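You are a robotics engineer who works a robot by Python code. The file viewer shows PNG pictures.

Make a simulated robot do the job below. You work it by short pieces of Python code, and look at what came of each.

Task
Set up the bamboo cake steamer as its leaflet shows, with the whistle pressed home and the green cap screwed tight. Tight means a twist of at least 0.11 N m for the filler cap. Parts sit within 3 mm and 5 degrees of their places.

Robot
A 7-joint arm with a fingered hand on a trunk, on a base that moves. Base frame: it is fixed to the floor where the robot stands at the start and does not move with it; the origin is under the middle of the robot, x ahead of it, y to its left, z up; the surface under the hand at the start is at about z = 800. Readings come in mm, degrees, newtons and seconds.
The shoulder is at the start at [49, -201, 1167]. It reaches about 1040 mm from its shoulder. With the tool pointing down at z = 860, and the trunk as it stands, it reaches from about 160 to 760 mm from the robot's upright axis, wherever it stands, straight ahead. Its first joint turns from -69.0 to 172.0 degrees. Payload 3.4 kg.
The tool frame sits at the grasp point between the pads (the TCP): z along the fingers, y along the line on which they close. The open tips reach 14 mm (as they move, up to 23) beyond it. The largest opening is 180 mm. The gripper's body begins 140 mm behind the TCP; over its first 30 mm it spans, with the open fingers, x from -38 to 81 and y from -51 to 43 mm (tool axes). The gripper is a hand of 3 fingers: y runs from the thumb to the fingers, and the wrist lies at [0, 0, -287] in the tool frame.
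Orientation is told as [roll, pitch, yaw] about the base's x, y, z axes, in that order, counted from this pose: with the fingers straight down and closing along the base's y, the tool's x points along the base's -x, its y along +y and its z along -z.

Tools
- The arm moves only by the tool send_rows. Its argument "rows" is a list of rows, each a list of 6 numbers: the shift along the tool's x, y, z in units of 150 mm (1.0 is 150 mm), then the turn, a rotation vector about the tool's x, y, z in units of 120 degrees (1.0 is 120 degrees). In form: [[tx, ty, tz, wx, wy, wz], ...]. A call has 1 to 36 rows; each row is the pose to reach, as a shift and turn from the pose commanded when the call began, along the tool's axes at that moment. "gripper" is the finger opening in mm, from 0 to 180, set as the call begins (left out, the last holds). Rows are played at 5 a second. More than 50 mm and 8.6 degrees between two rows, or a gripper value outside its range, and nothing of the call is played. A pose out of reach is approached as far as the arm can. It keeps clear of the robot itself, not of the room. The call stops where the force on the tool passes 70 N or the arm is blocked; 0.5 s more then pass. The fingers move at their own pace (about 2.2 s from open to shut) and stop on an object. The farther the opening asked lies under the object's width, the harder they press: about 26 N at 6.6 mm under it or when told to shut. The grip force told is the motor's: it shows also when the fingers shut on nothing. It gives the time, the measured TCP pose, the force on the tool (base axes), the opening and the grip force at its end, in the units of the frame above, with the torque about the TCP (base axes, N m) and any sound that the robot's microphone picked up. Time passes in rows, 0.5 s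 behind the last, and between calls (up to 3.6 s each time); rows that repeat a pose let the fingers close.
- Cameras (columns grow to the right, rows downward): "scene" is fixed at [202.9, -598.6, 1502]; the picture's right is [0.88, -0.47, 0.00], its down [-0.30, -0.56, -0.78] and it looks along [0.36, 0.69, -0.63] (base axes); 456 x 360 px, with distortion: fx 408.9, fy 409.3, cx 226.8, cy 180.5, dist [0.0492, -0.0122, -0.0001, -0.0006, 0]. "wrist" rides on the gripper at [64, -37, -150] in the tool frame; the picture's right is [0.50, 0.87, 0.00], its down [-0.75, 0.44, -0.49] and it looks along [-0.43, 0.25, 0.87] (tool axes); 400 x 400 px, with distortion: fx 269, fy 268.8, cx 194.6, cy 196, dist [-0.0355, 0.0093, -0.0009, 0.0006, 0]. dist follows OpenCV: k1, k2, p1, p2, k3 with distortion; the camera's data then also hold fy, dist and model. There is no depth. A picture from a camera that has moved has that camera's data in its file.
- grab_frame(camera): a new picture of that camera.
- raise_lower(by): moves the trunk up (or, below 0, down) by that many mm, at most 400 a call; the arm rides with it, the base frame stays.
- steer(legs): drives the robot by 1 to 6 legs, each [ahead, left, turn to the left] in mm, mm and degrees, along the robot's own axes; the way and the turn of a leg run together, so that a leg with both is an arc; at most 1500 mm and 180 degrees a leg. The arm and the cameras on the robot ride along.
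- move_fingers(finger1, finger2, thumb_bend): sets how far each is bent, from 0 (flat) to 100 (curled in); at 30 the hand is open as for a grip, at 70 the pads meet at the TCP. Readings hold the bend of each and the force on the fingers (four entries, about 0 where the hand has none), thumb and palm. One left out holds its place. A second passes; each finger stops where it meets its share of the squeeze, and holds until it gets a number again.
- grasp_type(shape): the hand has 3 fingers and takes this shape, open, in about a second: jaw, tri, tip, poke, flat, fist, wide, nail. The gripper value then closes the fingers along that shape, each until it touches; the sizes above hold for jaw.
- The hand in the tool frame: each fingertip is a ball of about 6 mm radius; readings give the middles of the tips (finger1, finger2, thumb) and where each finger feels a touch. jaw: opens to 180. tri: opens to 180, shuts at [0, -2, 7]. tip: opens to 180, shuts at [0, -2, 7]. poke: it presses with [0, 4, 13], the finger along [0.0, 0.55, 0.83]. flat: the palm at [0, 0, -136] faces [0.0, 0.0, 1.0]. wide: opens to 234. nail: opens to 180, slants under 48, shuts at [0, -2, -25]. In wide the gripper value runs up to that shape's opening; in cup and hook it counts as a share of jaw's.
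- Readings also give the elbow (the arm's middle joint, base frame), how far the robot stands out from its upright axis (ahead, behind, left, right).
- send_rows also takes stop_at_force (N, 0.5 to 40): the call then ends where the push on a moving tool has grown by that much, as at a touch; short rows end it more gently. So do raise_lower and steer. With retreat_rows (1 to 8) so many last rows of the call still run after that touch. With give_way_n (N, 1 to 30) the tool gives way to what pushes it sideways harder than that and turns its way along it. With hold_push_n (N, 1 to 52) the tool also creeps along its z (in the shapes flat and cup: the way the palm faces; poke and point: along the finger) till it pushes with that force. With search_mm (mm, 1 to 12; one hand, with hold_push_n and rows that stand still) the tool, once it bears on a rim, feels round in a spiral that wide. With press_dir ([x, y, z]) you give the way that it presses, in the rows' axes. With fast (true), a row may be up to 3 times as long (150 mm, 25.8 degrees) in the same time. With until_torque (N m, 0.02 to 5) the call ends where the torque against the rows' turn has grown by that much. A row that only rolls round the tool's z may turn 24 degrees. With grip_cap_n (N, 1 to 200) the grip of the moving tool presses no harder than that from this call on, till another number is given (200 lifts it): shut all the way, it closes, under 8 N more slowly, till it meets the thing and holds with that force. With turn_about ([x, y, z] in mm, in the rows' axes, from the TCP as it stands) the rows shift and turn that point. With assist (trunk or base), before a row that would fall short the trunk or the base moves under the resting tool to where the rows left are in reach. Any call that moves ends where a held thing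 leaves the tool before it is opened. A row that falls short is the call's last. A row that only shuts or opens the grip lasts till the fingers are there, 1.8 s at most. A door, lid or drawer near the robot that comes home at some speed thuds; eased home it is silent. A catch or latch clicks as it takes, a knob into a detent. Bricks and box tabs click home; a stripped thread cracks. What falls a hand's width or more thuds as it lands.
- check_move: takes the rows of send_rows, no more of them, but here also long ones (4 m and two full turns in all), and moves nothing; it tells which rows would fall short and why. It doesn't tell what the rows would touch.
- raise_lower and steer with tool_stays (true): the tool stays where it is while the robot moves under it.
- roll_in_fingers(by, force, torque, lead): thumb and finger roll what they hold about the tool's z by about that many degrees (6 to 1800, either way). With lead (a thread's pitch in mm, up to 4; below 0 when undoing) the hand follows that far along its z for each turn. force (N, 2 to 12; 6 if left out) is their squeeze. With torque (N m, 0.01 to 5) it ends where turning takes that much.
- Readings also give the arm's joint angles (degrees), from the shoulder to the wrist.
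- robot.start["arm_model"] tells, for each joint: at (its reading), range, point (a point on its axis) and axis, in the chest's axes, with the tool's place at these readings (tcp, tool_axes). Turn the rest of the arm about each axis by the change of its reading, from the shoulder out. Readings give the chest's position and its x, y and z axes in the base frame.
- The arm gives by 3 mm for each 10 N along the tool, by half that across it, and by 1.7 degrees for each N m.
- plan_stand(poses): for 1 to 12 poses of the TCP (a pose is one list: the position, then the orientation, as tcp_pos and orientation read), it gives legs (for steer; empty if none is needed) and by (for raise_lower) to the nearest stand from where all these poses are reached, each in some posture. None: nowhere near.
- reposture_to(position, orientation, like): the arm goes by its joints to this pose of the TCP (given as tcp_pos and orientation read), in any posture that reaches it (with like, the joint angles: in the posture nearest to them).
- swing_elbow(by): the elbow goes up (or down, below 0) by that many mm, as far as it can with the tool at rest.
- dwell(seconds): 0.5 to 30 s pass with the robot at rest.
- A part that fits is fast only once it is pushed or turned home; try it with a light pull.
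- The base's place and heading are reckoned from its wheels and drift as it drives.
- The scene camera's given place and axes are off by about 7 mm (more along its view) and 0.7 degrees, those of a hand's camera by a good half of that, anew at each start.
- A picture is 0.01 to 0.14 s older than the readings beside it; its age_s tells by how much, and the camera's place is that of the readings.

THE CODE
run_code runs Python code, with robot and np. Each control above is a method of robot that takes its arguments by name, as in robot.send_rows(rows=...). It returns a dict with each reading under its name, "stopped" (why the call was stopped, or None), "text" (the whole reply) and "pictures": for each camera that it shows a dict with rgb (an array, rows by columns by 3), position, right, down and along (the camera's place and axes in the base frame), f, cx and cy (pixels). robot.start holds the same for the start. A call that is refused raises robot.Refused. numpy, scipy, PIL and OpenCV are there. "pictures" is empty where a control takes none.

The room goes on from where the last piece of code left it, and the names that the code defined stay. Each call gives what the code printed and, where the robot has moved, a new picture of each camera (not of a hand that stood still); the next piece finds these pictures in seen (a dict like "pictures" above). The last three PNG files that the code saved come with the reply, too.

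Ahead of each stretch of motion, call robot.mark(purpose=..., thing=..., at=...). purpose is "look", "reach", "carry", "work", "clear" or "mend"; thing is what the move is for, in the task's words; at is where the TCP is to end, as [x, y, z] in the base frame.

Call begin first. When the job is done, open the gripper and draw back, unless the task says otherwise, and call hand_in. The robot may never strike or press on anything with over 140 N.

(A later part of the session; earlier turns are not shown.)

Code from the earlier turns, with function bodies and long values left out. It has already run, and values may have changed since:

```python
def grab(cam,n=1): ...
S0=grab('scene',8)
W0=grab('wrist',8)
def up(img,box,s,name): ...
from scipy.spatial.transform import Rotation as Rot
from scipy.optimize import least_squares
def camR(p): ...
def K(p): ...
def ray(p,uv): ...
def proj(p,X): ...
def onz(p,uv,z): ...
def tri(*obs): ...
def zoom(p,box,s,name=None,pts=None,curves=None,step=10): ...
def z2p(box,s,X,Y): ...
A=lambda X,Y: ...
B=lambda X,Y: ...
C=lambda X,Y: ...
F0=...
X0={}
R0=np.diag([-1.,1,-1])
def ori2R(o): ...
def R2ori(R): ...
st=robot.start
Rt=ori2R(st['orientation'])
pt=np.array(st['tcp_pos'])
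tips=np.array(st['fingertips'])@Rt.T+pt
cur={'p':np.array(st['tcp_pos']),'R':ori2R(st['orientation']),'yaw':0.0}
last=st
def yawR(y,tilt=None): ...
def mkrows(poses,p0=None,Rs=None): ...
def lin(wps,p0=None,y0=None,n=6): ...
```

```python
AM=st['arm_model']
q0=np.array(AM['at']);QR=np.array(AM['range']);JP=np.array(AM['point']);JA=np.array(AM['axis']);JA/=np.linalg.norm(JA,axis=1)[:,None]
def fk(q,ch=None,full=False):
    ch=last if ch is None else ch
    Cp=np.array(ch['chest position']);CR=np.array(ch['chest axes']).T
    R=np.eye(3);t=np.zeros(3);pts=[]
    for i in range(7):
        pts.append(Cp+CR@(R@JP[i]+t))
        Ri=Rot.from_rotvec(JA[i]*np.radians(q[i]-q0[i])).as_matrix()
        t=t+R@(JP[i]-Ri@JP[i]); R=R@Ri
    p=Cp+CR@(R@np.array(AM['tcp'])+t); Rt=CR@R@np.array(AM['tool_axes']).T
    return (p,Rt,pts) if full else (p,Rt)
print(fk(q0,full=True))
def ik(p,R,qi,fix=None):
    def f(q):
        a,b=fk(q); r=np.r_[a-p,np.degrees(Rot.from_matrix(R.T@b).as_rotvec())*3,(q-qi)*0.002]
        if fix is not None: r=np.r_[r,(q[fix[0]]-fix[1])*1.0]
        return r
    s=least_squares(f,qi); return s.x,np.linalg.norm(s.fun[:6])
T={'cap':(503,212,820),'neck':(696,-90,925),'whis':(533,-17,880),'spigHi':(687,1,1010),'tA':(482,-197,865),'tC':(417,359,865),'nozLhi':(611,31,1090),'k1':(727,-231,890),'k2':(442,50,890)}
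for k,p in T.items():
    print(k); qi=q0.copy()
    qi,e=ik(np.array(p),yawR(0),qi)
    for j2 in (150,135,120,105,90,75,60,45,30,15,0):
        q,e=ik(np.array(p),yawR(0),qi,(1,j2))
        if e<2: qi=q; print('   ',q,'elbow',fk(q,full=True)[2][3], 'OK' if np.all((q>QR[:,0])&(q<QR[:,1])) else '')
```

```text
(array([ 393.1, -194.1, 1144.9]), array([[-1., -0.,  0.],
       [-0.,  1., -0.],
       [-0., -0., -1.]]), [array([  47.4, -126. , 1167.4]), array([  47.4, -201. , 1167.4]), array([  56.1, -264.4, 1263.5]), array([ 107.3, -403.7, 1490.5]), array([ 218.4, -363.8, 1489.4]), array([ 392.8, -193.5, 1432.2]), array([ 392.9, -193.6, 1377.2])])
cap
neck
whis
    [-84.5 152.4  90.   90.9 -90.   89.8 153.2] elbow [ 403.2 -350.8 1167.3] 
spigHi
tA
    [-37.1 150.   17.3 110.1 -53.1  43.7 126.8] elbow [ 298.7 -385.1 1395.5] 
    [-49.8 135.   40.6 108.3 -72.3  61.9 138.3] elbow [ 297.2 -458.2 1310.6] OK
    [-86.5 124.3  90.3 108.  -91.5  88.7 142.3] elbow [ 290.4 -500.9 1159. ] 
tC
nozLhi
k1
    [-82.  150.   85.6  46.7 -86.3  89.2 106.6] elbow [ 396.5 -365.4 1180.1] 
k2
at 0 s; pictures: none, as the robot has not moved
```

```python
def rodr(a,th):
    Kx=np.array([[0,-a[2],a[1]],[a[2],0,-a[0]],[-a[1],a[0],0]]); return np.eye(3)+np.sin(th)*Kx+(1-np.cos(th))*Kx@Kx
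def fkJ(q,ch=None):
    ch=last if ch is None else ch
    Cp=np.array(ch['chest position']);CR=np.array(ch['chest axes']).T
    R=np.eye(3);t=np.zeros(3);pts=[];ax=[]
    for i in range(7):
        pts.append(Cp+CR@(R@JP[i]+t)); ax.append(CR@R@JA[i])
        Ri=rodr(JA[i],np.radians(q[i]-q0[i])); t=t+R@(JP[i]-Ri@JP[i]); R=R@Ri
    p=Cp+CR@(R@np.array(AM['tcp'])+t); Rt=CR@R@np.array(AM['tool_axes']).T
    J=np.array([np.r_[np.cross(a,p-o),a*200] for a,o in zip(ax,pts)]).T
    return p,Rt,J,pts
def ik2(p,R,q,ch=None,it=60):
    q=q.copy()
    for i in range(it):
        a,b,J,pts=fkJ(q,ch); e=np.r_[p-a,Rot.from_matrix(R@b.T).as_rotvec()*200]
        if np.linalg.norm(e)<.2: break
        dq=np.degrees(J.T@np.linalg.solve(J@J.T+25*np.eye(6),e)); q+=dq*min(1,20/np.abs(dq).max())
    q=(q+180)%360-180
    return q,np.linalg.norm(e),pts
rng=np.random.default_rng(0)
def sols(p,yaw,ch=None,n=80):
    out=[]
    for i in range(n):
        q,e,pts=ik2(np.array(p,float),yawR(yaw),rng.uniform(QR[:,0],QR[:,1]),ch)
        if e<1 and np.all((q[:6]>QR[:6,0])&(q[:6]<QR[:6,1])): out.append((q,pts[3]))
    out.sort(key=lambda s:(s[0][5]>0,s[1][2])); return out
for k,p in T.items():
    s=sols(p,0); print(k,len(s))
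    for q,el in s[::max(1,len(s)//7)]: print('   ',q,el)
```

```text
cap 13
    [  65.7   -8.6  -68.6   88.5   57.3 -111.9   -5.2] [ 379.6 -114.2  990.9]
    [ 79.8  -3.8 -82.9  89.9  74.1 -97.8   1.7] [ 415.9 -143.7 1067.6]
    [ 91.8  -3.2 -95.2  90.3  86.3 -85.    3.9] [ 428.8 -147.5 1140. ]
    [ 111.7   -9.2 -115.5   89.8  108.2  -63.1    0.9] [ 411.4 -110.8 1259. ]
    [ 118.2  -13.4 -122.2   89.   117.8  -55.9   -2.8] [ 393.4  -85.5 1293.9]
    [ 123.4  -17.7 -127.6   87.9  127.4  -50.5   -7.7] [ 373.7  -59.8 1317.9]
    [  66.4   -9.9  -56.2   69.9 -133.3  110.9  152.4] [ 383.4 -108.8 1001.1]
    [  70.9   -8.   -63.    68.8 -125.1  106.5  155.6] [ 396.4 -119.3 1024. ]
    [  84.6   -5.   -83.6   67.1 -102.8   92.5  161.2] [ 421.7 -135.5 1099.1]
    [ 86.9  -4.9 -87.   66.9 -99.4  90.1 161.6] [ 423.9 -136.  1111.9]
    [ 95.4  -5.5 -99.9  66.8 -86.2  80.9 162. ] [ 427.3 -132.5 1161.2]
    [  99.7   -6.4 -106.4   67.   -79.3   76.2  161.5] [ 426.  -127.5 1185.9]
    [ 105.2   -8.1 -114.9   67.4  -70.1   70.2  159.9] [ 421.1 -117.8 1217.2]
neck 20
    [  79.6   16.8  -56.2   77.4   67.  -113.6  -38.9] [ 413.8 -287.  1081.4]
    [  85.    20.2  -65.9   78.    75.5 -107.5  -36.5] [ 414.8 -306.3 1112.9]
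    [  86.6   20.9  -68.6   78.2   77.7 -105.8  -36. ] [ 414.9 -310.4 1121.8]
    [  90.5   22.2  -75.1   78.3   82.7 -101.7  -35.3] [ 414.6 -317.9 1143.8]
    [ 107.    22.6 -101.5   78.2  101.9  -85.4  -36. ] [ 408.7 -319.6 1234.3]
    [  81.6   16.   -48.1   56.1 -124.4  111.6  118.2] [ 418.  -284.2 1098.1]
    [  83.    16.9  -51.6   55.7 -121.1  110.1  119. ] [ 418.3 -288.6 1105.6]
    [  84.5   17.7  -55.4   55.4 -117.6  108.4  119.8] [ 418.6 -292.9 1114. ]
    [ 96.7  21.2 -84.2  54.1 -92.7  95.7 122.8] [ 417.5 -310.5 1178.5]
    [102.1  21.2 -96.6  54.2 -82.5  90.2 122.6] [ 415.5 -310.6 1206.5]
whis 13
    [ 97.9  29.1 -92.8 113.3  91.3 -87.7  -5.8] [ 398.9 -360.1 1180.8]
    [ 129.4   16.3 -129.1  112.4  114.7  -54.9  -13.4] [ 371.  -285.2 1360.4]
    [ 129.5   16.2 -129.2  112.3  114.9  -54.8  -13.5] [ 370.8 -284.5 1361.1]
    [  73.1   22.2  -57.9   91.5 -111.8  112.3  149. ] [ 392.7 -321.4 1043.6]
    [  80.    25.   -68.    91.  -104.3  105.1  151.4] [ 398.7 -336.6 1082.3]
    [ 87.   26.7 -78.1  90.8 -97.5  98.1 152.7] [ 402.3 -345.8 1121.3]
    [ 93.9  27.4 -87.8  90.7 -91.4  91.5 153.2] [ 403.7 -349.5 1158.8]
    [ 97.   27.4 -92.2  90.7 -88.6  88.5 153.2] [ 403.7 -349.4 1175.7]
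    [ 97.6  27.4 -93.   90.7 -88.2  88.  153.2] [ 403.7 -349.3 1178.8]
    [ 98.2  27.3 -93.8  90.7 -87.7  87.4 153.2] [ 403.6 -349.2 1181.8]
    [100.3  27.2 -96.8  90.7 -85.7  85.4 153.1] [ 403.3 -348.4 1193.6]
    [102.2  27.  -99.4  90.7 -84.1  83.6 152.9] [ 402.8 -347.3 1203.7]
    [ 106.4   26.2 -105.5   90.8  -80.2   79.4  152.4] [ 401.3 -343.3 1226.9]
spigHi 18
    [  91.5    7.7  -61.3   70.1   75.6 -114.8  -31.8] [ 432.6 -224.7 1155.7]
    [ 102.7   11.8  -81.    70.5   93.2 -102.2  -30.3] [ 426.9 -248.5 1220.4]
    [ 116.9   10.3 -105.1   69.4  113.5  -87.5  -34.2] [ 408.2 -239.3 1299.5]
    [ 129.7    0.9 -131.2   65.9  139.4  -74.8  -45.2] [ 377.7 -183.1 1366.5]
    [  96.5    7.7  -63.7   46.1 -108.3  109.4  125.4] [ 432.2 -224.3 1188.5]
    [103.3   9.5 -82.   45.6 -91.  102.  126.5] [ 428.  -233.2 1223.8]
    [ 110.6    9.6 -101.1   46.   -73.5   94.3  125.7] [ 420.4 -234.  1261.4]
    [ 115.9    8.4 -115.    47.   -60.6   88.8  123.8] [ 412.9 -228.4 1288.7]
    [ 119.7    6.9 -125.    48.   -51.1   85.   121.7] [ 406.4 -221.2 1308.1]
tA 26
    [-64.4 125.7  64.2 129.9  93.1 -75.5 -17.3] [ 285.4 -496.3 1239.4]
    [-56.6 128.6  54.9 129.9  95.4 -69.6 -17.7] [ 286.5 -485.2 1272.9]
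    [ 134.    44.6 -138.4  129.8  100.2  -59.3  -19.2] [ 288.3 -456.2 1328.5]
    [  60.    47.2  -45.   108.3 -108.2  112.7  138.1] [ 287.2 -467.7 1024.5]
    [  70.7   52.   -60.   108.  -101.5  103.9  140.6] [ 289.3 -486.9 1073.4]
    [ 80.4  54.3 -72.8 107.8 -96.9  97.2 141.8] [ 290.8 -495.5 1111.5]
    [ 97.4  55.2 -94.8 107.7 -89.9  86.6 142.4] [ 292.9 -498.9 1173. ]
    [ 123.    49.3 -128.7  108.   -77.7   68.8  140.4] [ 296.2 -476.3 1274.1]
    [ 134.8   41.1 -146.8  108.6  -67.6   56.6  136. ] [ 297.8 -440.6 1337.5]
tC 0
nozLhi 14
    [ 109.1   13.5  -76.9   82.7  101.6 -107.5  -17.5] [ 416.4 -260.8 1264. ]
    [118.9  14.  -91.1  82.1 112.  -97.6 -20.7] [ 397.3 -263.1 1318.3]
    [ 137.5    6.7 -119.4   79.2  135.9  -80.4  -32.9] [ 344.4 -218.3 1413.5]
    [113.4  12.1 -88.   59.2 -77.7 103.8 138.9] [ 411.5 -250.6 1285.9]
    [ 123.6   11.5 -108.5   60.4  -60.2   93.6  135.4] [ 390.1 -247.6 1339. ]
    [ 125.6   11.  -112.5   60.8  -56.7   91.7  134.4] [ 385.2 -245.1 1349.2]
    [ 134.6    7.1 -130.8   63.   -40.    83.4  128.1] [ 359.4 -224.5 1393.6]
k1 29
    [  74.1   22.8  -46.3   69.4   56.8 -112.8  -58. ] [ 394.1 -328.8 1055.5]
    [  78.9  -19.3   42.    49.5  -48.7 -108.5 -106.3] [ 409.1  -94.2 1084.5]
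    [ 107.2  -22.9  119.1   47.7 -114.8  -79.9 -109.8] [ 408.3  -77.  1226.2]
    [ 73.6 -16.7  45.1  69.  126.5 114.3  54.3] [ 403.9 -112.6 1048.3]
    [ 77.  -20.2  53.3  70.  118.2 110.3  51.1] [ 404.3  -92.2 1068.1]
    [  84.7   27.8  -59.1   47.7 -114.9  101.9  104.7] [ 397.5 -355.9 1117.3]
    [ 94.7  30.  -85.9  46.7 -93.   92.2 106.6] [ 396.7 -365.4 1165.1]
    [ 113.1   25.  -135.9   49.1  -51.7   74.4  102. ] [ 395.7 -343.4 1253.8]
k2 9
    [  83.8   20.9  -77.2  123.7   85.5 -103.1   11. ] [ 411.7 -309.  1099.2]
    [ 136.     7.6 -126.2  122.6  117.   -48.2    1.1] [ 352.3 -226.5 1402.9]
    [ 139.3    4.6 -129.   122.2  121.5  -44.3   -1.9] [ 339.6 -206.8 1419.7]
    [ 86.6  19.6 -77.9 101.4 -96.5 100.5 170.3] [ 416.9 -300.7 1116.3]
    [ 91.6  20.3 -83.9 101.3 -92.7  95.4 170.7] [ 418.7 -304.6 1145.3]
    [ 114.7   17.8 -111.5  101.7  -74.5   71.9  168. ] [ 406.  -290.2 1279.4]
    [ 126.8   12.3 -126.5  102.7  -61.9   58.7  162.2] [ 383.3 -258.  1349. ]
    [ 131.7    9.1 -132.7  103.4  -55.2   53.   158.3] [ 370.  -238.7 1376.1]
    [ 141.4    0.5 -145.6  106.   -36.9   41.7  145.1] [ 334.5 -186.6 1425.2]
at 0 s; pictures: none, as the robot has not moved
```

```python
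print('leg',onz(S0,(125,270),0),'table edge',onz(S0,(110,165),800),onz(S0,(233,320),800), 'base front', onz(W0,z2p((0,0),3,870,255),30),onz(W0,z2p((0,0),3,690,115),30))
T={'cap':(503,212,820),'neck':(696,-90,925),'whis':(533,-17,880),'spigHi':(687,1,1020),'tA':(482,-197,865),'tB':(570,-235,865),'tC':(417,359,865),'tChi':(417,359,1000),'nozLhi':(611,31,1090),'nozRhi':(625,-132,1090),'k1':(727,-231,890),'k1hi':(727,-231,1060),'k2':(442,50,890)}
def best(p,yaw,ch,qs=np.array([105,15,-100,70,-80,85,100.])):
    q,e,pts=ik2(np.array(p,float),yawR(yaw),qs,ch)
    if e>1: return None,-99
    b=(q,np.min(np.minimum(q-QR[:,0],QR[:,1]-q)[:6]))
    for sg in(1,-1):
        qq=q.copy()
        for i in range(12):
            J=fkJ(qq,ch)[2]; n=np.linalg.svd(J)[2][-1]; n*=np.sign(n[2])*sg
            qq,e,_=ik2(np.array(p,float),yawR(yaw),qq+6*n,ch)
            m=np.min(np.minimum(qq-QR[:,0],QR[:,1]-qq)[:6])
            if e<1 and m>b[1]: b=(qq,m)
    return b
for dx,dy in [(0,100),(0,150),(0,200),(40,200),(40,160),(60,220)]:
    ch={'chest position':np.array(st['chest position'])+[dx,dy,0],'chest axes':st['chest axes']}
    print(dx,dy,{k:round(float(best(p,35,ch)[1])) for k,p in T.items()})
print(robot.plan_stand(poses=[list(map(float,p))+[0,0,35] for k,p in T.items() if k!='tA'])['text'])
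```

```text
leg [356.6 680.1   0. ] table edge [348.8 382.  800. ] [ 421.1 -214.1  800. ] base front [254.5 201.2  30. ] [ 237.8 -126.1   30. ]
0 100 {'cap': 32, 'neck': 32, 'whis': 36, 'spigHi': 27, 'tA': 33, 'tB': 34, 'tC': 12, 'tChi': 12, 'nozLhi': 26, 'nozRhi': 23, 'k1': 31, 'k1hi': 19, 'k2': 34}
0 150 {'cap': 38, 'neck': 32, 'whis': 35, 'spigHi': 26, 'tA': 32, 'tB': 33, 'tC': 20, 'tChi': 20, 'nozLhi': 25, 'nozRhi': 22, 'k1': 31, 'k1hi': 18, 'k2': 31}
0 200 {'cap': 38, 'neck': 31, 'whis': 34, 'spigHi': 26, 'tA': 32, 'tB': 33, 'tC': 27, 'tChi': 27, 'nozLhi': 24, 'nozRhi': 20, 'k1': 28, 'k1hi': 10, 'k2': 29}
40 200 {'cap': 39, 'neck': 31, 'whis': 34, 'spigHi': 26, 'tA': 31, 'tB': 32, 'tC': 27, 'tChi': 27, 'nozLhi': 25, 'nozRhi': 20, 'k1': 31, 'k1hi': 18, 'k2': 22}
40 160 {'cap': 39, 'neck': 32, 'whis': 35, 'spigHi': 27, 'tA': 31, 'tB': 33, 'tC': 21, 'tChi': 21, 'nozLhi': 26, 'nozRhi': 21, 'k1': 32, 'k1hi': 20, 'k2': 24}
60 220 {'cap': 38, 'neck': 31, 'whis': 33, 'spigHi': 26, 'tA': 29, 'tB': 32, 'tC': 29, 'tChi': 30, 'nozLhi': 25, 'nozRhi': 19, 'k1': 31, 'k1hi': 19, 'k2': 18}
legs: [[150.0, 75.0, 0.0]]
by: 0.0
at 0 s; pictures: scene, wrist
```

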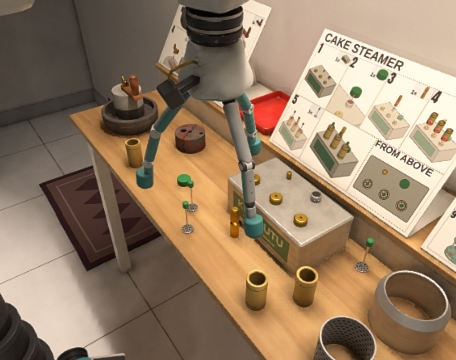

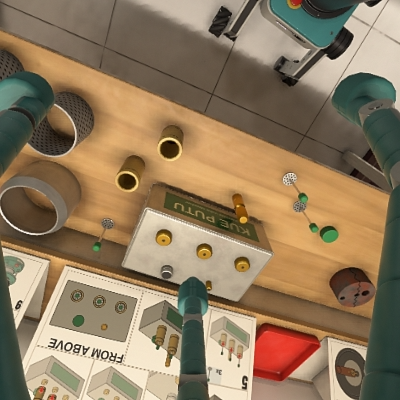

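```python
LOG=[]
def upd(r,yaw=None):
    global last
    last=r; cur['p']=np.array(r['tcp_pos']); cur['R']=ori2R(r['orientation'])
    y=r['orientation'][2]; ref=cur['yaw'] if yaw is None else yaw
    cur['yaw']=y+360*round((ref-y)/360); LOG.append(r['text'])
def show(r):
    print({k:r.get(k) for k in('stopped','clock','tcp_pos','orientation','contact_force','moment','finger_gap','gripper_force','fingertips','joint angles')})
robot.mark(purpose='reach',thing='green cap',at=[427,-28,1143])
r=robot.steer(legs=[[30,170,0]]); upd(r); print(r['text'])
W1=grab('wrist',4); S1=grab('scene',4)
qt,m=best((495,195,1030),150,last,np.array([105,15,-100,70,-80,85,0.])); print(qt,m)
qa=np.array(last['joint angles'])
for s in np.linspace(0,1,11):
    p,R,J,pts=fkJ(qa+(qt-qa)*s); print(p,R[:,2].round(2),pts[3])
```

```text
clock: 2.1
tcp_pos: [428.0, -22.9, 1141.8]
orientation: [0.2, 0.1, 0.2]
contact_force: [-0.6, -0.4, 0.3]
moment: [0.0, 0.0, 0.02]
finger_gap: 179.9
gripper_force: 0.0
shape: jaw
bend: [30.0, 30.0, 30.0]
finger forces: [0.0, 0.0, 0.1, 0.0, 0.0, 0.0]
fingertips: [[82.4, 47.8, 7.2], [-82.6, 48.1, 7.0], [-0.1, -95.5, 6.7]]
joint angles: [0.3, 146.7, 19.1, 112.8, -34.4, 76.4, 118.6]
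elbow: [139.8, -233.0, 1490.7]
trunk travel left (down, up): [-275.0, 267.0]
robot x, y, heading: [27.4, 174.4, 0.2]
stands out: [489.0, 275.0, 265.0, 492.0]
chest position: [62.3, 171.2, 1168.4]
chest axes: [[0.9952, 0.0028, -0.098], [-0.0024, 1.0, 0.0037], [0.098, -0.0034, 0.9952]]
[ 129.9   22.5 -111.9   97.8  -59.3   79.7    6.5] 35.091234346229825
[ 425.4  -17.  1144.8] [ 0. -0. -1.] [ 140.4 -227.1 1490.5]
[ 433.6  -90.5 1170.1] [ 0.1  0.2 -1. ] [  75.8 -298.  1440.1]
[ 435.8 -138.2 1165.3] [ 0.2  0.3 -0.9] [  40.  -353.9 1365.3]
[ 445.8 -149.6 1141.2] [ 0.2  0.5 -0.8] [  40.9 -391.5 1281.8]
[ 466.  -122.  1113.9] [ 0.2  0.7 -0.7] [  78. -409. 1207.]
[ 488.   -61.6 1095. ] [ 0.1  0.7 -0.7] [ 143.5 -405.6 1156.3]
[ 500.6   18.1 1085.9] [-0.   0.8 -0.7] [ 223.4 -382.4 1139.6]
[ 498.3   99.3 1079.1] [-0.1  0.7 -0.7] [ 301.3 -341.3 1159.5]
[ 486.8  164.  1065.9] [-0.2  0.5 -0.8] [ 361.7 -285.3 1211.4]
[ 480.8  198.1 1045.4] [-0.1  0.3 -0.9] [ 393.1 -218.2 1284.5]
[ 495.  195. 1030.] [ 0.  0. -1.] [ 390.  -143.6 1364.4]
at 2 s; pictures: scene, wrist
```

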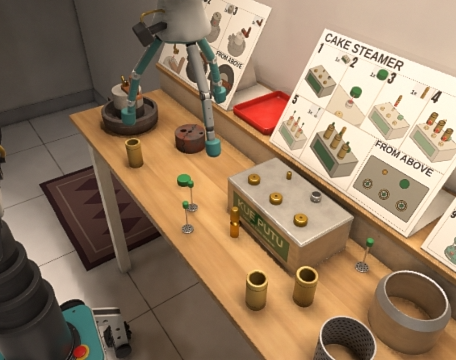

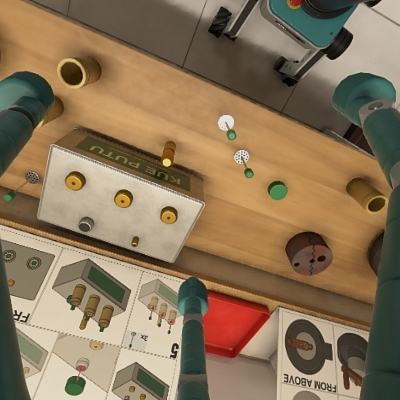

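```python
robot.mark(purpose='reach',thing='green cap',at=[497,200,1020])
r=robot.reposture_to(position=[497,200,1020],orientation=[0,0,150],like=[122,23,-102,97,-68,86,8]); upd(r,150); print(r['text'])
W2=grab('wrist',4); S2=grab('scene',4)
zoom(W2,(0,0,400,400),3,'a.png',pts=proj(W2,np.array(list(X0.values()))),step=20)
zoom(W1,(0,0,400,400),3,'b.png',pts=proj(W1,np.array(list(X0.values()))),step=20)
```

```text
Traceback (most recent call last):
  File "code11", line 3, in <module>
    r=robot.reposture_to(position=[497,200,1020],orientation=[0,0,150],like=[122,23,-102,97,-68,86,8]); upd(r,150); print(r['text'])
Refused: it found no way there; nothing moved
at 2 s; pictures: scene, wrist
```

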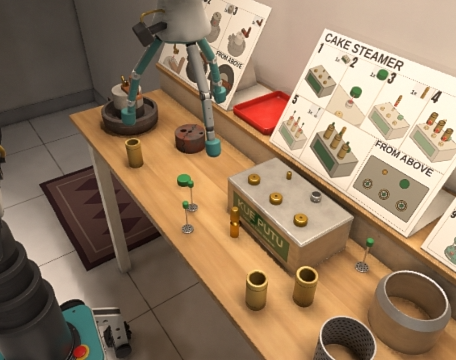

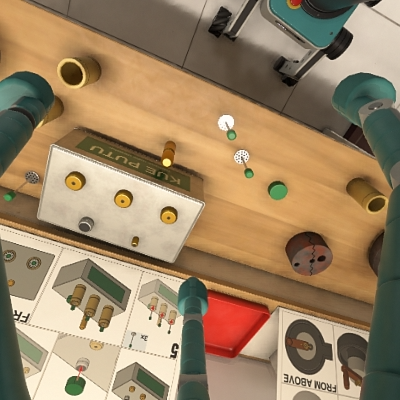

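```python
qa=np.array(last['joint angles']); pa=fkJ(qa)[0]
def fam(p,yaw,ch=None):
    q,e,pts=ik2(np.array(p,float),yawR(yaw),np.array([105,20,-85,90,-85,90,140.-yaw]),ch); out=[q]
    for sg in(1,-1):
        qq=q.copy()
        for i in range(6):
            J=fkJ(qq,ch)[2]; n=np.linalg.svd(J)[2][-1]; n*=np.sign(n[2])*sg
            qq,e,_=ik2(np.array(p,float),yawR(yaw),qq+15*n,ch)
            if e<1 and np.all((qq>QR[:,0]+5)&(qq<QR[:,1]-5)): out.append(qq)
    return sorted(out,key=lambda q:q[2])
def pathq(qt):
    pb=fkJ(qt)[0]; dev=[];sink=[];tl=[];dl=[]
    for s in np.linspace(0,1,21):
        p,R,J,pts=fkJ(qa+(qt-qa)*s); dev.append(np.linalg.norm(p-(pa+(pb-pa)*s))); sink.append(min(pa[2],pb[2])-p[2]); tl.append(np.degrees(np.arccos(-R[2,2])))
        u=np.clip((p-pa)@(pb-pa)/((pb-pa)@(pb-pa)),0,1); dl.append(np.linalg.norm(p-(pa+(pb-pa)*u)))
    return round(max(dev)),round(max(dl)),round(max(sink)),round(max(tl))
for p in [(497,200,1020),(490,130,1050),(470,60,1080)]:
    print(p)
    for q in fam(p,150): print('  ',q,pathq(q))
```

```text
(497, 200, 1020)
code12:15: RuntimeWarning: invalid value encountered in arccos
  p,R,J,pts=fkJ(qa+(qt-qa)*s); dev.append(np.linalg.norm(p-(pa+(pb-pa)*s))); sink.append(min(pa[2],pb[2])-p[2]); tl.append(np.degrees(np.arccos(-R[2,2])))
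Traceback (most recent call last):
  File "code12", line 20, in <module>
    for q in fam(p,150): print('  ',q,pathq(q))
                                      ~~~~~^^^
  File "code12", line 17, in pathq
    return round(max(dev)),round(max(dl)),round(max(sink)),round(max(tl))
                                                           ~~~~~^^^^^^^^^
ValueError: cannot convert float NaN to integer
at 2 s; pictures: none, as the robot has not moved
```

```python
def pathq(qt):
    pb=fkJ(qt)[0]; dev=[];sink=[];tl=[];dl=[]
    for s in np.linspace(0,1,21):
        p,R,J,pts=fkJ(qa+(qt-qa)*s); dev.append(np.linalg.norm(p-(pa+(pb-pa)*s))); sink.append(min(pa[2],pb[2])-p[2]); tl.append(np.degrees(np.arccos(np.clip(-R[2,2],-1,1))))
        u=np.clip((p-pa)@(pb-pa)/((pb-pa)@(pb-pa)),0,1); dl.append(np.linalg.norm(p-(pa+(pb-pa)*u)))
    return round(max(dev)),round(max(dl)),round(max(sink)),round(max(tl))
for p in [(497,200,1020),(490,130,1050),(470,60,1080)]:
    print(p)
    for q in fam(p,150): print('  ',q,pathq(q))
```

```text
(497, 200, 1020)
   [ 147.6   12.1 -137.3  100.5  -37.7   61.7   -8.3] (176, 116, 0, 63)
   [ 142.2   15.9 -129.8   99.3  -45.5   66.7   -2.5] (185, 123, 0, 59)
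   [ 136.1   19.1 -121.6   98.4  -52.7   72.3    2.5] (193, 129, 0, 55)
   [ 129.5   21.5 -112.9   97.6  -59.4   78.3    6.6] (200, 134, 0, 50)
   [ 122.5   23.  -103.9   97.   -65.7   84.7    9.9] (208, 140, 0, 46)
   [115.3  23.7 -94.6  96.6 -71.6  91.3  12.5] (215, 144, 0, 43)
   [108.1  23.3 -85.3  96.3 -77.3  98.2  14.5] (221, 150, 0, 39)
   [100.9  22.  -76.   96.1 -83.1 105.3  15.7] (228, 155, 4, 36)
(490, 130, 1050)
   [ 152.    22.3 -139.   104.9  -40.9   66.4  -11.6] (161, 120, 3, 58)
   [ 146.2   26.3 -130.8  103.9  -47.8   71.5   -6.1] (170, 126, 0, 54)
   [ 139.7   29.5 -122.   103.1  -54.1   77.1   -1.4] (177, 131, 0, 50)
   [ 132.8   31.9 -112.6  102.5  -59.8   83.     2.5] (183, 137, 0, 46)
   [ 125.4   33.3 -103.   102.   -65.    89.     5.7] (190, 141, 0, 43)
   [117.8  33.7 -93.2 101.6 -70.   95.2   8.4] (195, 144, 0, 39)
   [110.2  33.2 -83.4 101.3 -74.8 101.7  10.5] (199, 148, 3, 36)
   [102.8  31.6 -73.6 101.1 -79.6 108.4  12.1] (205, 151, 11, 33)
(470, 60, 1080)
   [ 157.4   33.2 -140.5  109.   -44.6   72.9  -14.4] (150, 128, 7, 53)
   [ 151.2   37.3 -131.5  108.2  -50.4   78.2   -9.4] (158, 133, 5, 50)
   [ 144.2   40.5 -122.   107.6  -55.4   83.5   -5.1] (164, 138, 3, 46)
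   [ 136.6   42.6 -112.   107.1  -59.9   89.    -1.5] (168, 142, 3, 42)
   [ 128.7   43.8 -101.8  106.7  -64.1   94.4    1.5] (173, 144, 4, 39)
   [120.7  44.1 -91.5 106.4 -67.9 100.    4.2] (176, 147, 7, 35)
   [112.6  43.3 -81.2 106.1 -71.7 105.8   6.5] (178, 149, 12, 32)
at 2 s; pictures: none, as the robot has not moved
```

```python
for p,like in [([490,135,1045],[132.8,31.2,-112.6,102.2,-59.8,82.7,2.7]),([470,60,1080],[128.7,43.8,-101.8,106.7,-64.1,94.4,1.5])]:
    try:
        robot.mark(purpose='reach',thing='green cap',at=p)
        r=robot.reposture_to(position=p,orientation=[0,0,150],like=like); upd(r,150); print(r['text']); break
    except robot.Refused as e: print('refused',p,e)
W2=grab('wrist',4); S2=grab('scene',4)
zoom(W2,(0,0,400,400),3,'a.png',pts=proj(W2,np.array(list(X0.values()))),step=20)
zoom(W1,(0,0,400,400),3,'b.png',pts=proj(W1,np.array(list(X0.values()))),step=20)
```

```text
refused [490, 135, 1045] it found no way there; nothing moved
clock: 9.2
tcp_pos: [470.3, 60.1, 1080.0]
orientation: [0.1, 0.0, 150.0]
contact_force: [-0.4, 0.9, -0.1]
moment: [-0.03, 0.0, 0.02]
finger_gap: 179.9
gripper_force: 0.2
shape: jaw
bend: [30.0, 30.0, 30.0]
finger forces: [0.0, 0.1, 0.0, 0.1, 0.1, 0.0]
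fingertips: [[82.4, 47.8, 7.2], [-82.6, 48.1, 7.0], [-0.1, -95.5, 6.7]]
joint angles: [96.9, 39.3, -65.0, 106.7, -80.1, 115.0, 10.1]
elbow: [389.7, -248.6, 1217.2]
trunk travel left (down, up): [-275.0, 267.0]
robot x, y, heading: [32.6, 173.3, 0.1]
stands out: [552.0, 275.0, 264.0, 507.0]
chest position: [58.1, 170.1, 1189.5]
chest axes: [[0.9969, 0.0026, -0.0792], [-0.0024, 1.0, 0.0038], [0.0792, -0.0036, 0.9969]]
at 9 s; pictures: scene, wrist, a.png, b.png
```

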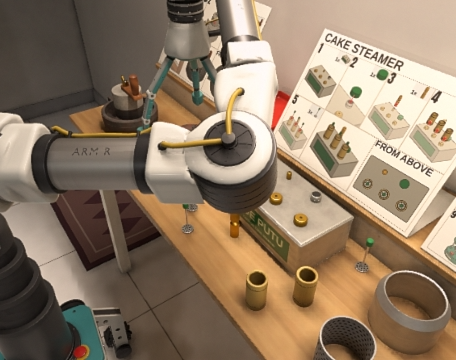

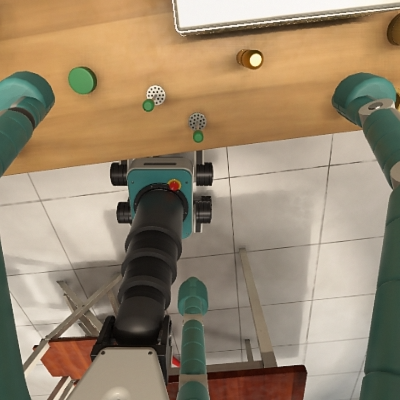

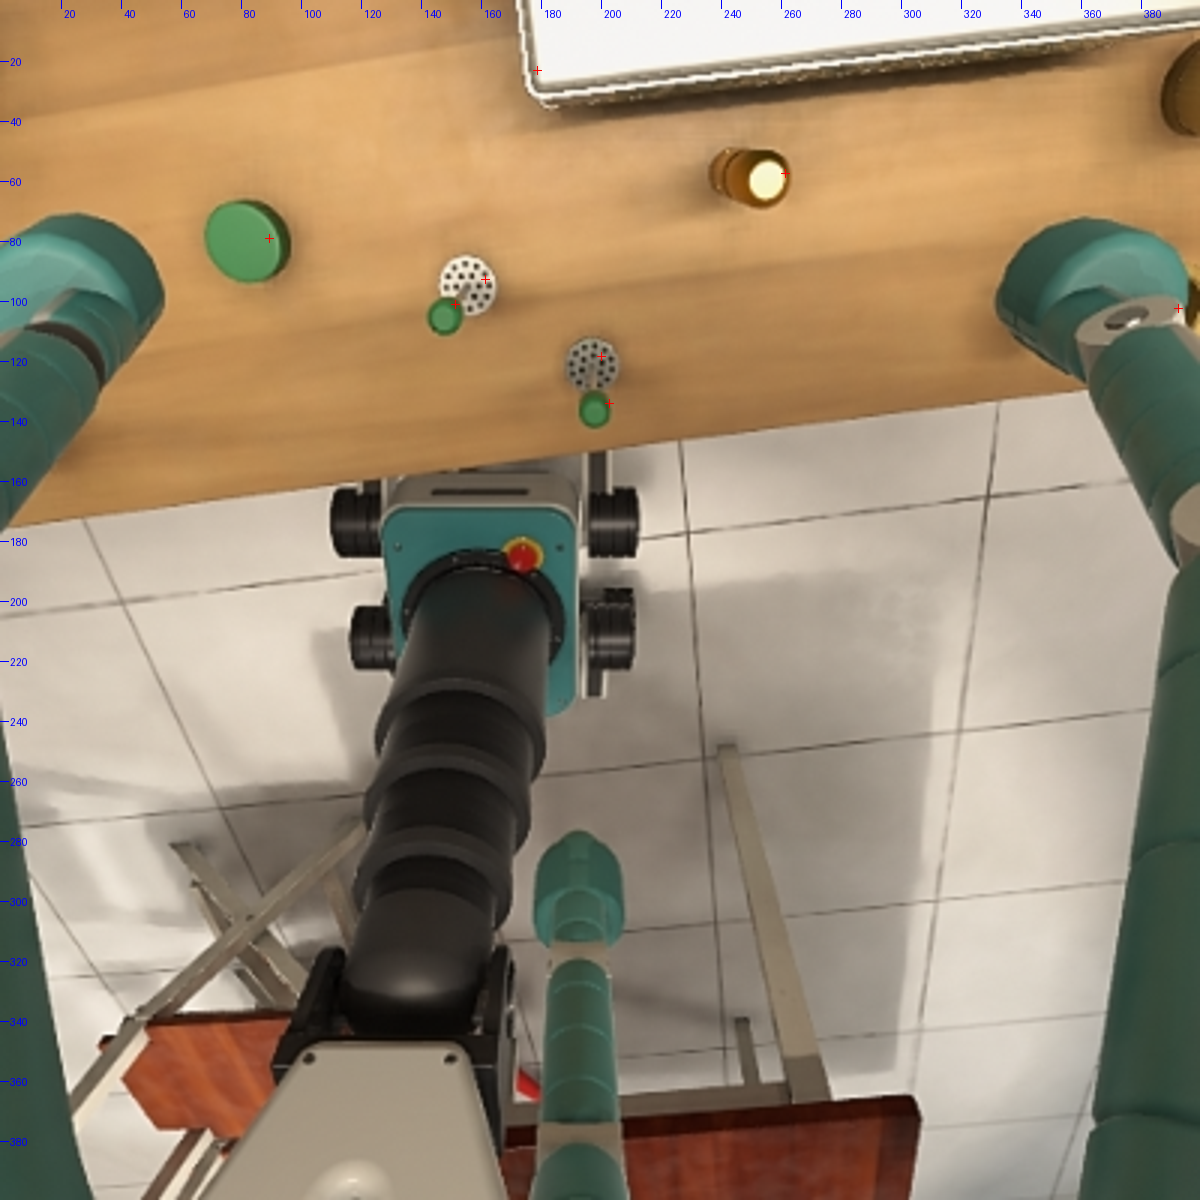

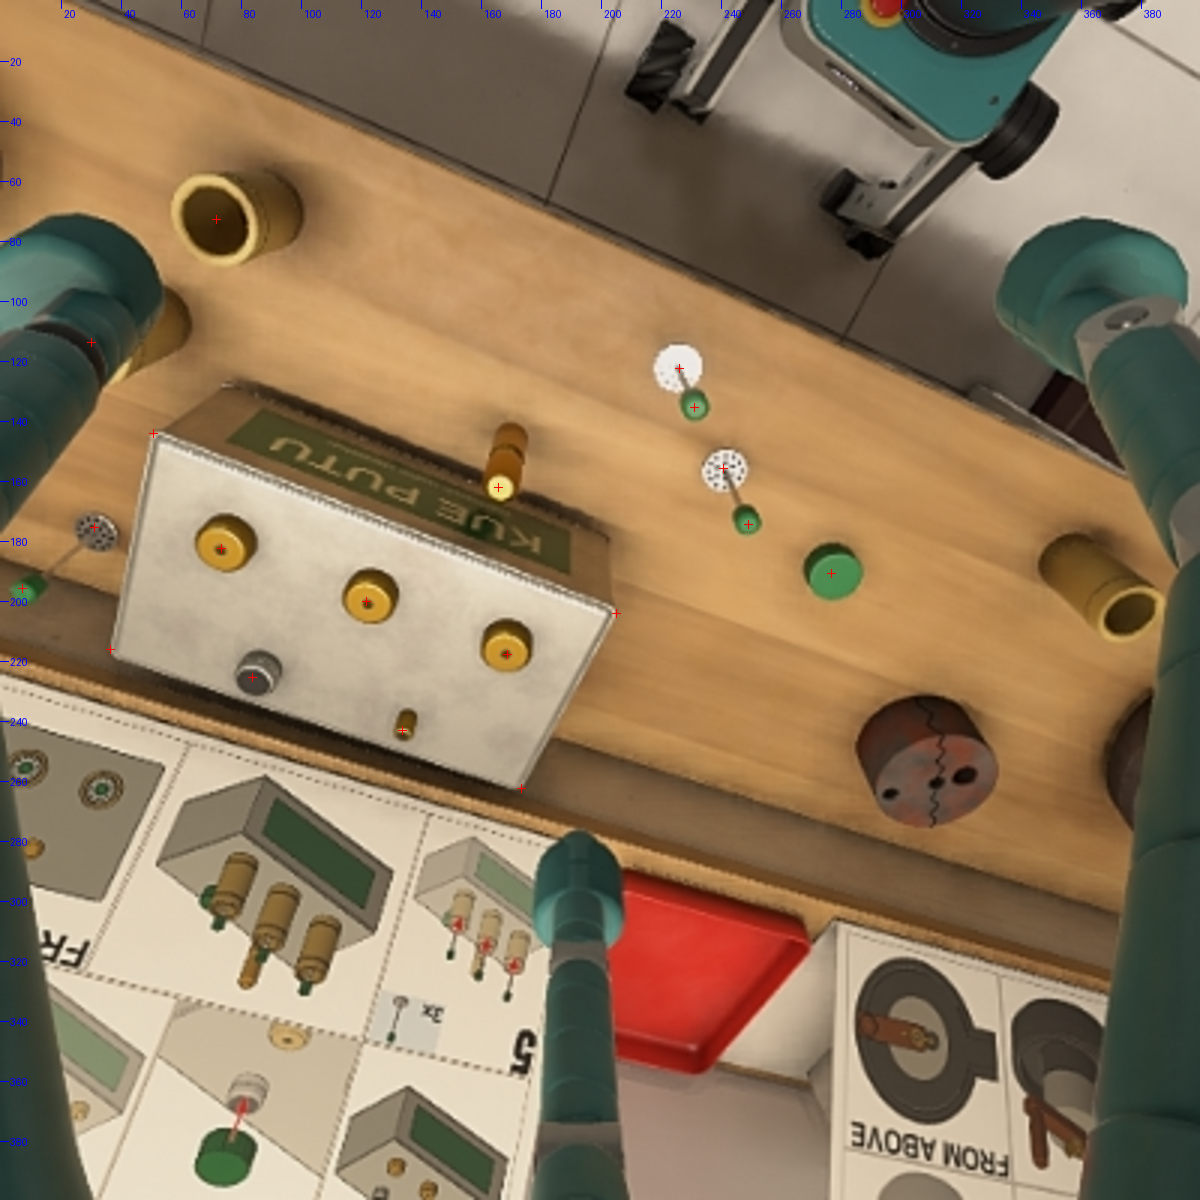

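```python
zoom(W1,(0,45,210,270),5,'a.png'); zoom(W1,(205,100,400,230),6,'b.png'); zoom(W2,(60,20,280,150),6,'c.png')
```

```text
at 9 s; pictures: a.png, b.png, c.png
```

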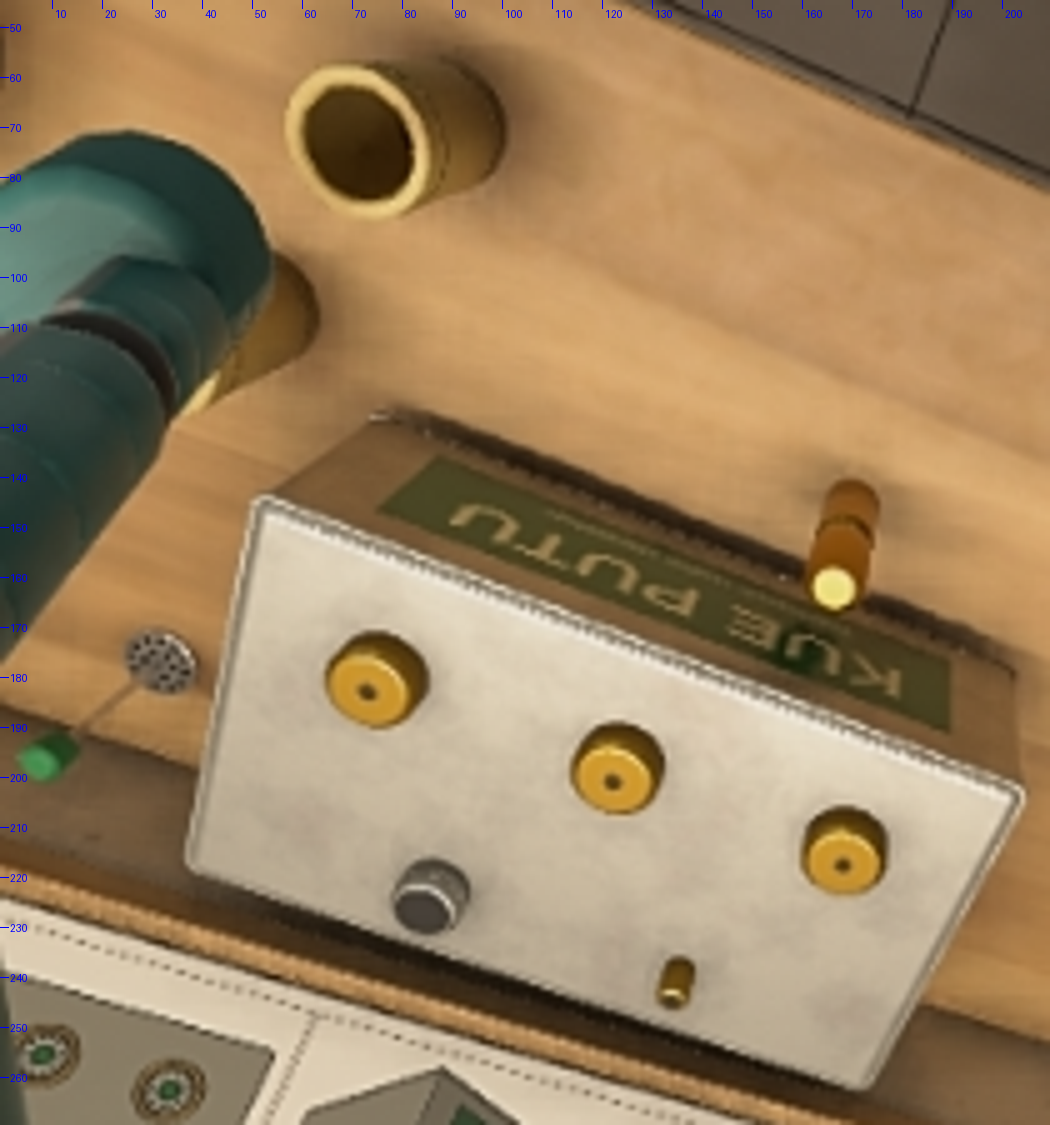

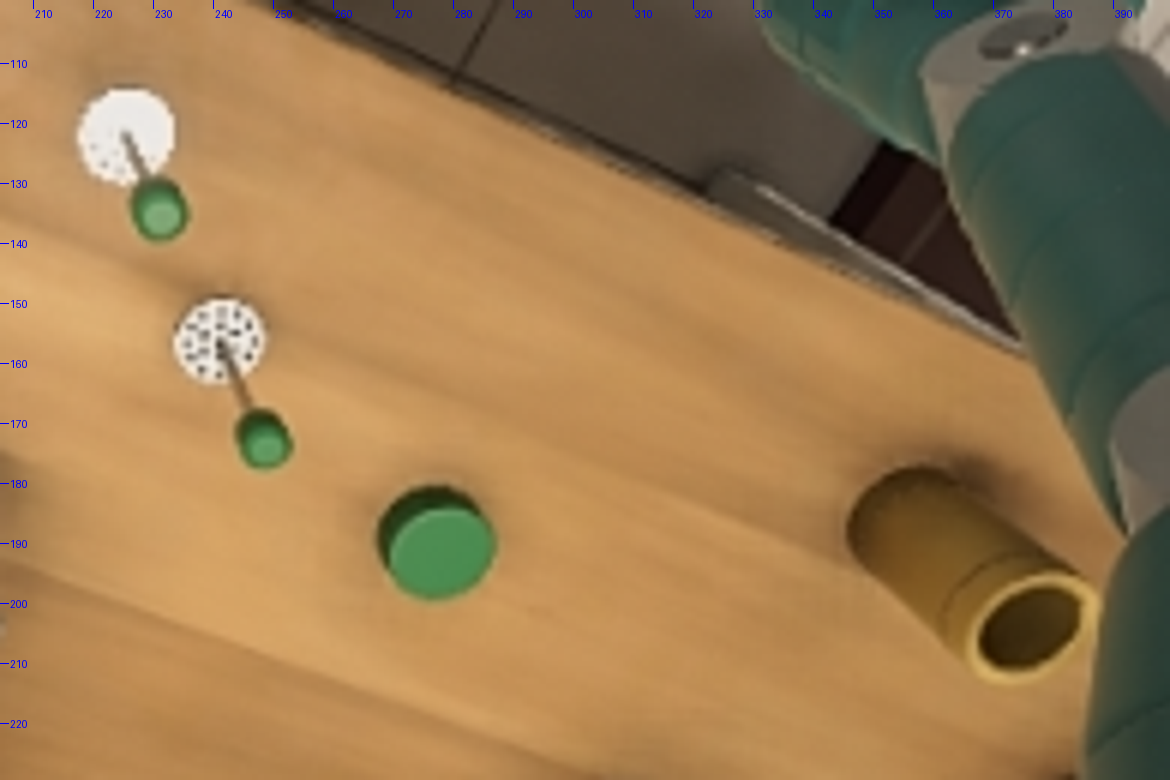

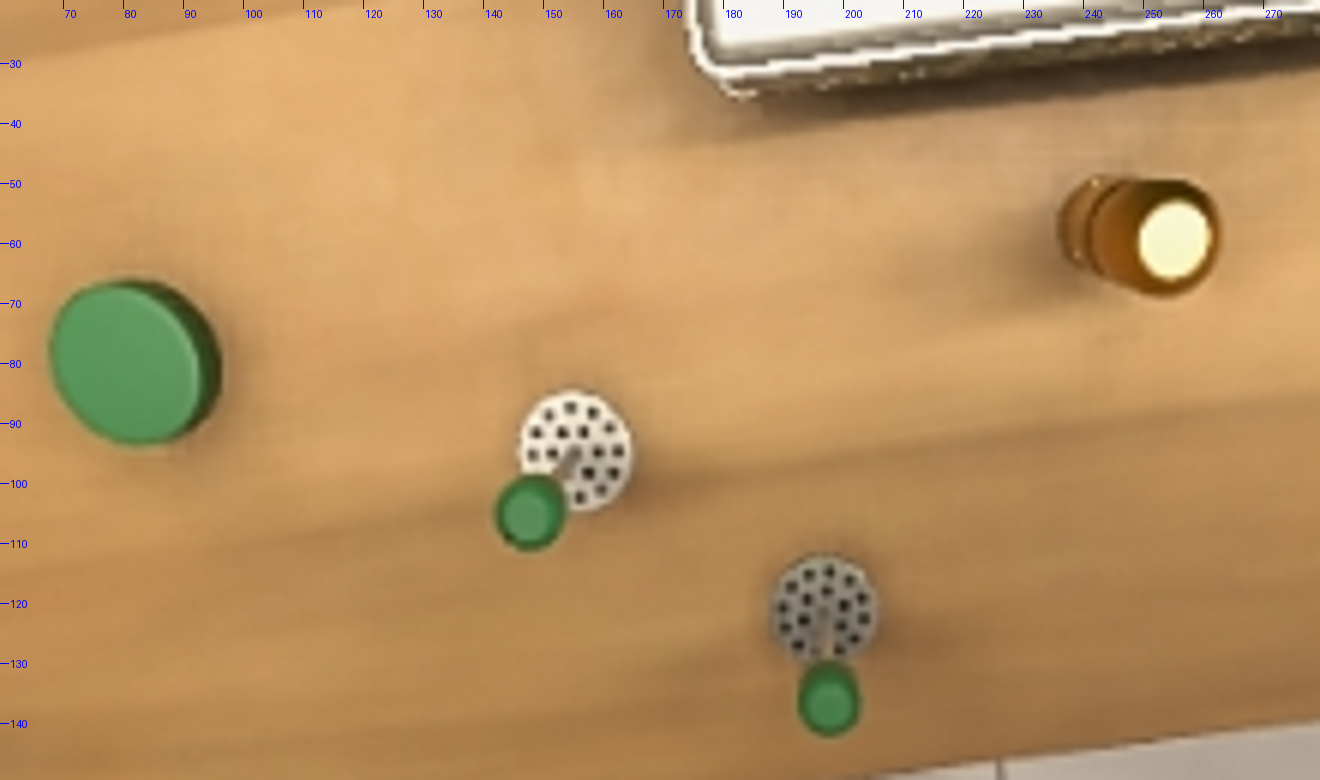

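```python
V={'S':S0,'W0':W0,'W1':W1,'W2':W2}
OBS=[]
def addobs(v,box,s,d,sig=0.4):
    for k,(X,Y) in d.items(): OBS.append((v,k,z2p(box,s,X,Y),sig))
for k,(a,b) in F0.items():
    if k[0]=='c' and k!='cap': continue
    OBS.append(('S',k,a,0.4 if k not in('nozL','spig') else .8)); OBS.append(('W0',k,b,0.4))
OBS.append(('S','tubeC',B(182,177),.4))
addobs('W1',(0,45),5,{'tubeA':(358,141),'whis':(834,588),'nozR':(368,692),'nozM':(613,782),'nozL':(843,865),'neck':(423,909),'spig':(674,995),'d1':(161,662),'k1':(39,762)})
addobs('W1',(205,100),6,{'d2':(126,135),'k2':(161,215),'d3':(220,340),'k3':(267,446),'cap':(442,553),'tubeC':(1030,628)})
addobs('W2',(60,20),6,{'cap':(125,363),'d3':(575,451),'k3':(528,516),'d2':(825,608),'k2':(829,705),'whis':(1174,240)})
XP={k:v.copy() for k,v in X0.items()}; XP['tubeC']=np.array([417,359,871.])
CAL={'mount':np.zeros(6),'scene':np.zeros(6),'drift':np.zeros(3)}
def corr(p,d):
    R=camR(p); q=dict(p); q['position']=np.array(p['position'])+R.T@d[:3]
    R2=Rot.from_rotvec(np.radians(d[3:6])).as_matrix()@R; q['right'],q['down'],q['along']=R2; return q
def cw(p): return corr(p,CAL['mount'])
def cs(p): return corr(p,CAL['scene'])
GROUPS=[['nozR','nozM','nozL'],['tubeA','tubeB','tubeC'],['d1','d2','d3'],['k1','k2','k3']]
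VERT=[('d1','k1'),('d2','k2'),('d3','k3')]
EXTRA=[]  # (name,axis,value,sigma)
VN={}
def BA(verbose=True,sp=0.4,sr=0.08):
    names=sorted({o[1] for o in OBS}); wv=[v for v in V if v[0]=='W']
    x0=np.r_[CAL['mount'],CAL['scene'],CAL['drift'],np.concatenate([VN.get(v,np.zeros(6)) for v in wv]),np.concatenate([XP[k] for k in names])]
    def un(x):
        n=x[15:15+6*len(wv)].reshape(-1,6); P=dict(zip(names,x[15+6*len(wv):].reshape(-1,3)))
        cams={}
        for v in V:
            if v[0]=='S': cams[v]=corr(V[v],x[6:12]); continue
            c=corr(corr(V[v],x[:6]),n[wv.index(v)])
            if v=='W0':
                Rz=Rot.from_euler('z',x[14],degrees=True).as_matrix(); c['position']=Rz@c['position']+[x[12],x[13],0]
                for a in('right','down','along'): c[a]=Rz@c[a]
            cams[v]=c
        return n,P,cams
    def f(x,det=False):
        n,P,cams=un(x); r=[];dd={}
        for v in V:
            o=[q for q in OBS if q[0]==v]
            if not o: continue
            e=proj(cams[v],[P[q[1]] for q in o])-np.array([q[2] for q in o]); r.append((e/np.array([q[3] for q in o])[:,None]).ravel())
            dd[v]={q[1]:ee.round(1).tolist() for q,ee in zip(o,e)}
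        if det: return dd
        r+= [x[:3]/3,x[3:6]/.35,x[6:9]/6,x[9:12]/.6,x[12:14]/4,x[14:15]/.3,(n[:,:3]/sp).ravel(),(n[:,3:]/sr).ravel()]
        for g in GROUPS:
            z=np.array([P[k][2] for k in g if k in P]); r.append((z-z.mean())/.2)
        for a,b in VERT: r.append((P[a][:2]-P[b][:2])/.3)
        r.append((P['nozR']+P['nozL']-2*P['nozM'])[:2]/.3)
        for k,ax,val,sg in EXTRA: r.append([(P[k][ax]-val)/sg])
        return np.concatenate(r)
    s=least_squares(f,x0,loss='soft_l1',f_scale=2); n,P,cams=un(s.x)
    CAL['mount'],CAL['scene'],CAL['drift']=s.x[:6],s.x[6:12],s.x[12:15]; XP.update(P); VN.update(dict(zip(wv,n)))
    cov=np.linalg.inv(s.jac.T@s.jac); sd=np.sqrt(np.diag(cov))
    print('cost',round(s.cost,1),'n',len(s.fun)-len(s.x),{k:v.round(2).tolist() for k,v in CAL.items()},'sd',sd[:6].round(2).tolist())
    if verbose:
        for i,k in enumerate(names): print(k,P[k],sd[15+6*len(wv)+3*i:][:3])
        for v,d in f(s.x,True).items(): print(v,VN.get(v,np.zeros(1)).round(2).tolist(),{k:e for k,e in d.items() if max(map(abs,e))>.5})
    return cams
CAMS=BA()
```

```text
cost 6.3 n 76 {'mount': [0.8, -0.15, 0.51, -0.0, -0.38, -0.14], 'scene': [-2.5, -2.45, -0.31, -0.07, 0.08, 0.26], 'drift': [-0.54, 0.21, 0.08]} sd [1.16, 1.91, 2.49, 0.18, 0.17, 0.26]
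cap [501.8 221.4 813. ] [1.3 2.2 5.8]
d1 [ 727.  -226.1  802.4] [2.7 2.5 5.3]
d2 [439.2  53.2 802.4] [0.6 0.7 5.3]
d3 [479.2 115.7 802.4] [0.8 1.1 5.3]
k1 [ 727.  -226.1  885.5] [2.7 2.5 4.7]
k2 [439.2  53.2 885.5] [0.6 0.7 4.7]
k3 [479.2 115.6 885.5] [0.8 1.  4.7]
neck [693.8 -85.5 914.9] [2.4 1.7 4.8]
nozL [605.6  32.2 913.8] [1.6 1.2 4.6]
nozM [613.9 -48.  913.8] [1.6 1.2 4.6]
nozR [ 622.1 -128.2  913.8] [1.8 1.7 4.6]
spig [684.1   4.9 916.3] [2.8 1.7 5.1]
tubeA [ 479.5 -193.2  873.6] [1.3 1.8 4.7]
tubeB [ 568.3 -230.2  873.6] [1.8 2.2 4.7]
tubeC [413.8 362.5 873.6] [1.9 3.3 4.7]
whis [530.4 -13.  882.6] [1.  0.8 4.7]
S [0.0] {}
W0 [0.0, -0.02, 0.04, -0.0, -0.03, -0.01] {}
W1 [-0.0, 0.05, -0.08, -0.0, 0.01, 0.02] {}
W2 [0.01, -0.03, 0.05, 0.0, 0.0, -0.02] {}
at 9 s; pictures: none, as the robot has not moved
```

```python
from scipy.interpolate import BSpline
def path(ctrl,yaw=None,vmax=42,wmax=7.8,nmin=3,yawspan=(0,1),p0=None,y0=None,R1=None):
    p0=cur['p'] if p0 is None else np.array(p0,float); y0=cur['yaw'] if y0 is None else y0; yaw=y0 if yaw is None else yaw
    Cc=np.array([p0]+[np.array(c,float) for c in ctrl]); k=min(2,len(Cc)-1)
    t=np.r_[[0]*k,np.linspace(0,1,len(Cc)-k+1),[1]*k]; D=BSpline(t,Cc,k)(np.linspace(0,1,400))
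    L=np.r_[0,np.cumsum(np.linalg.norm(np.diff(D,axis=0),axis=1))]
    for n in range(nmin,37):
        m=(np.arange(n)+.5); ramp=min(3,n/2); w=np.minimum(1,np.minimum(m,n-m)/ramp+.08); s=np.cumsum(w)/w.sum()
        ys=np.clip((s-yawspan[0])/(yawspan[1]-yawspan[0]),0,1)
        if np.diff(np.r_[0,s]).max()*L[-1]<=vmax and np.diff(np.r_[0,ys]).max()*abs(yaw-y0)<=wmax: break
    out=[]
    for a,b in zip(s,ys):
        p=np.array([np.interp(a*L[-1],L,D[:,i]) for i in range(3)]) if L[-1]>1e-6 else p0
        out.append((p,yawR(y0+(yaw-y0)*b,None if R1 is None else np.array(R1)*a)))
    return out
def send(poses,yaw=None,check=True,**kw):
    rows=mkrows(poses)
    if check:
        c=robot.check_move(rows=rows)['text']
        if 'would fall short' in c: print('NOT SENT',c); return None
    r=robot.send_rows(rows=rows,**kw); upd(r,yaw); return r
def go(ctrl,yaw=None,vmax=42,nmin=3,yawspan=(0,1),R1=None,**kw):
    ps=path(ctrl,yaw,vmax,nmin=nmin,yawspan=yawspan,R1=R1); r=send(ps,yaw,**kw)
    if r: print(len(ps),'rows'); show(r)
    return r
print(best((694,-85,925),262,last,np.array([105,40,-100,70,-80,85,-150.])))
robot.mark(purpose='reach',thing='green cap',at=[502,221,880])
r=go([(500,221,1010),(502,221,880)],yaw=200,gripper=64)
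W3=grab('wrist',4); S3=grab('scene',2)
zoom(W3,(0,0,400,400),3,'a.png',pts=proj(cw(W3),np.array(list(XP.values()))),step=20)
```

```text
(array([ 107.8,   40.8, -111.4,   66.1,  -75.6,   82.8, -149.3]), np.float64(32.2362286560317))
10 rows
{'stopped': None, 'clock': 11.7, 'tcp_pos': [501.0, 221.6, 880.8], 'orientation': [-0.4, 0.2, -160.0], 'contact_force': [0.4, 0.0, 0.2], 'moment': [-0.02, -0.02, -0.05], 'finger_gap': 62.3, 'gripper_force': 0.1, 'fingertips': [[33.1, 19.3, 7.5], [-33.1, 19.5, 6.7], [-0.9, -38.1, 8.2]], 'joint angles': [93.1, 20.5, -89.8, 96.9, -91.7, 89.5, -33.5]}
at 12 s; pictures: scene, wrist, a.png
```

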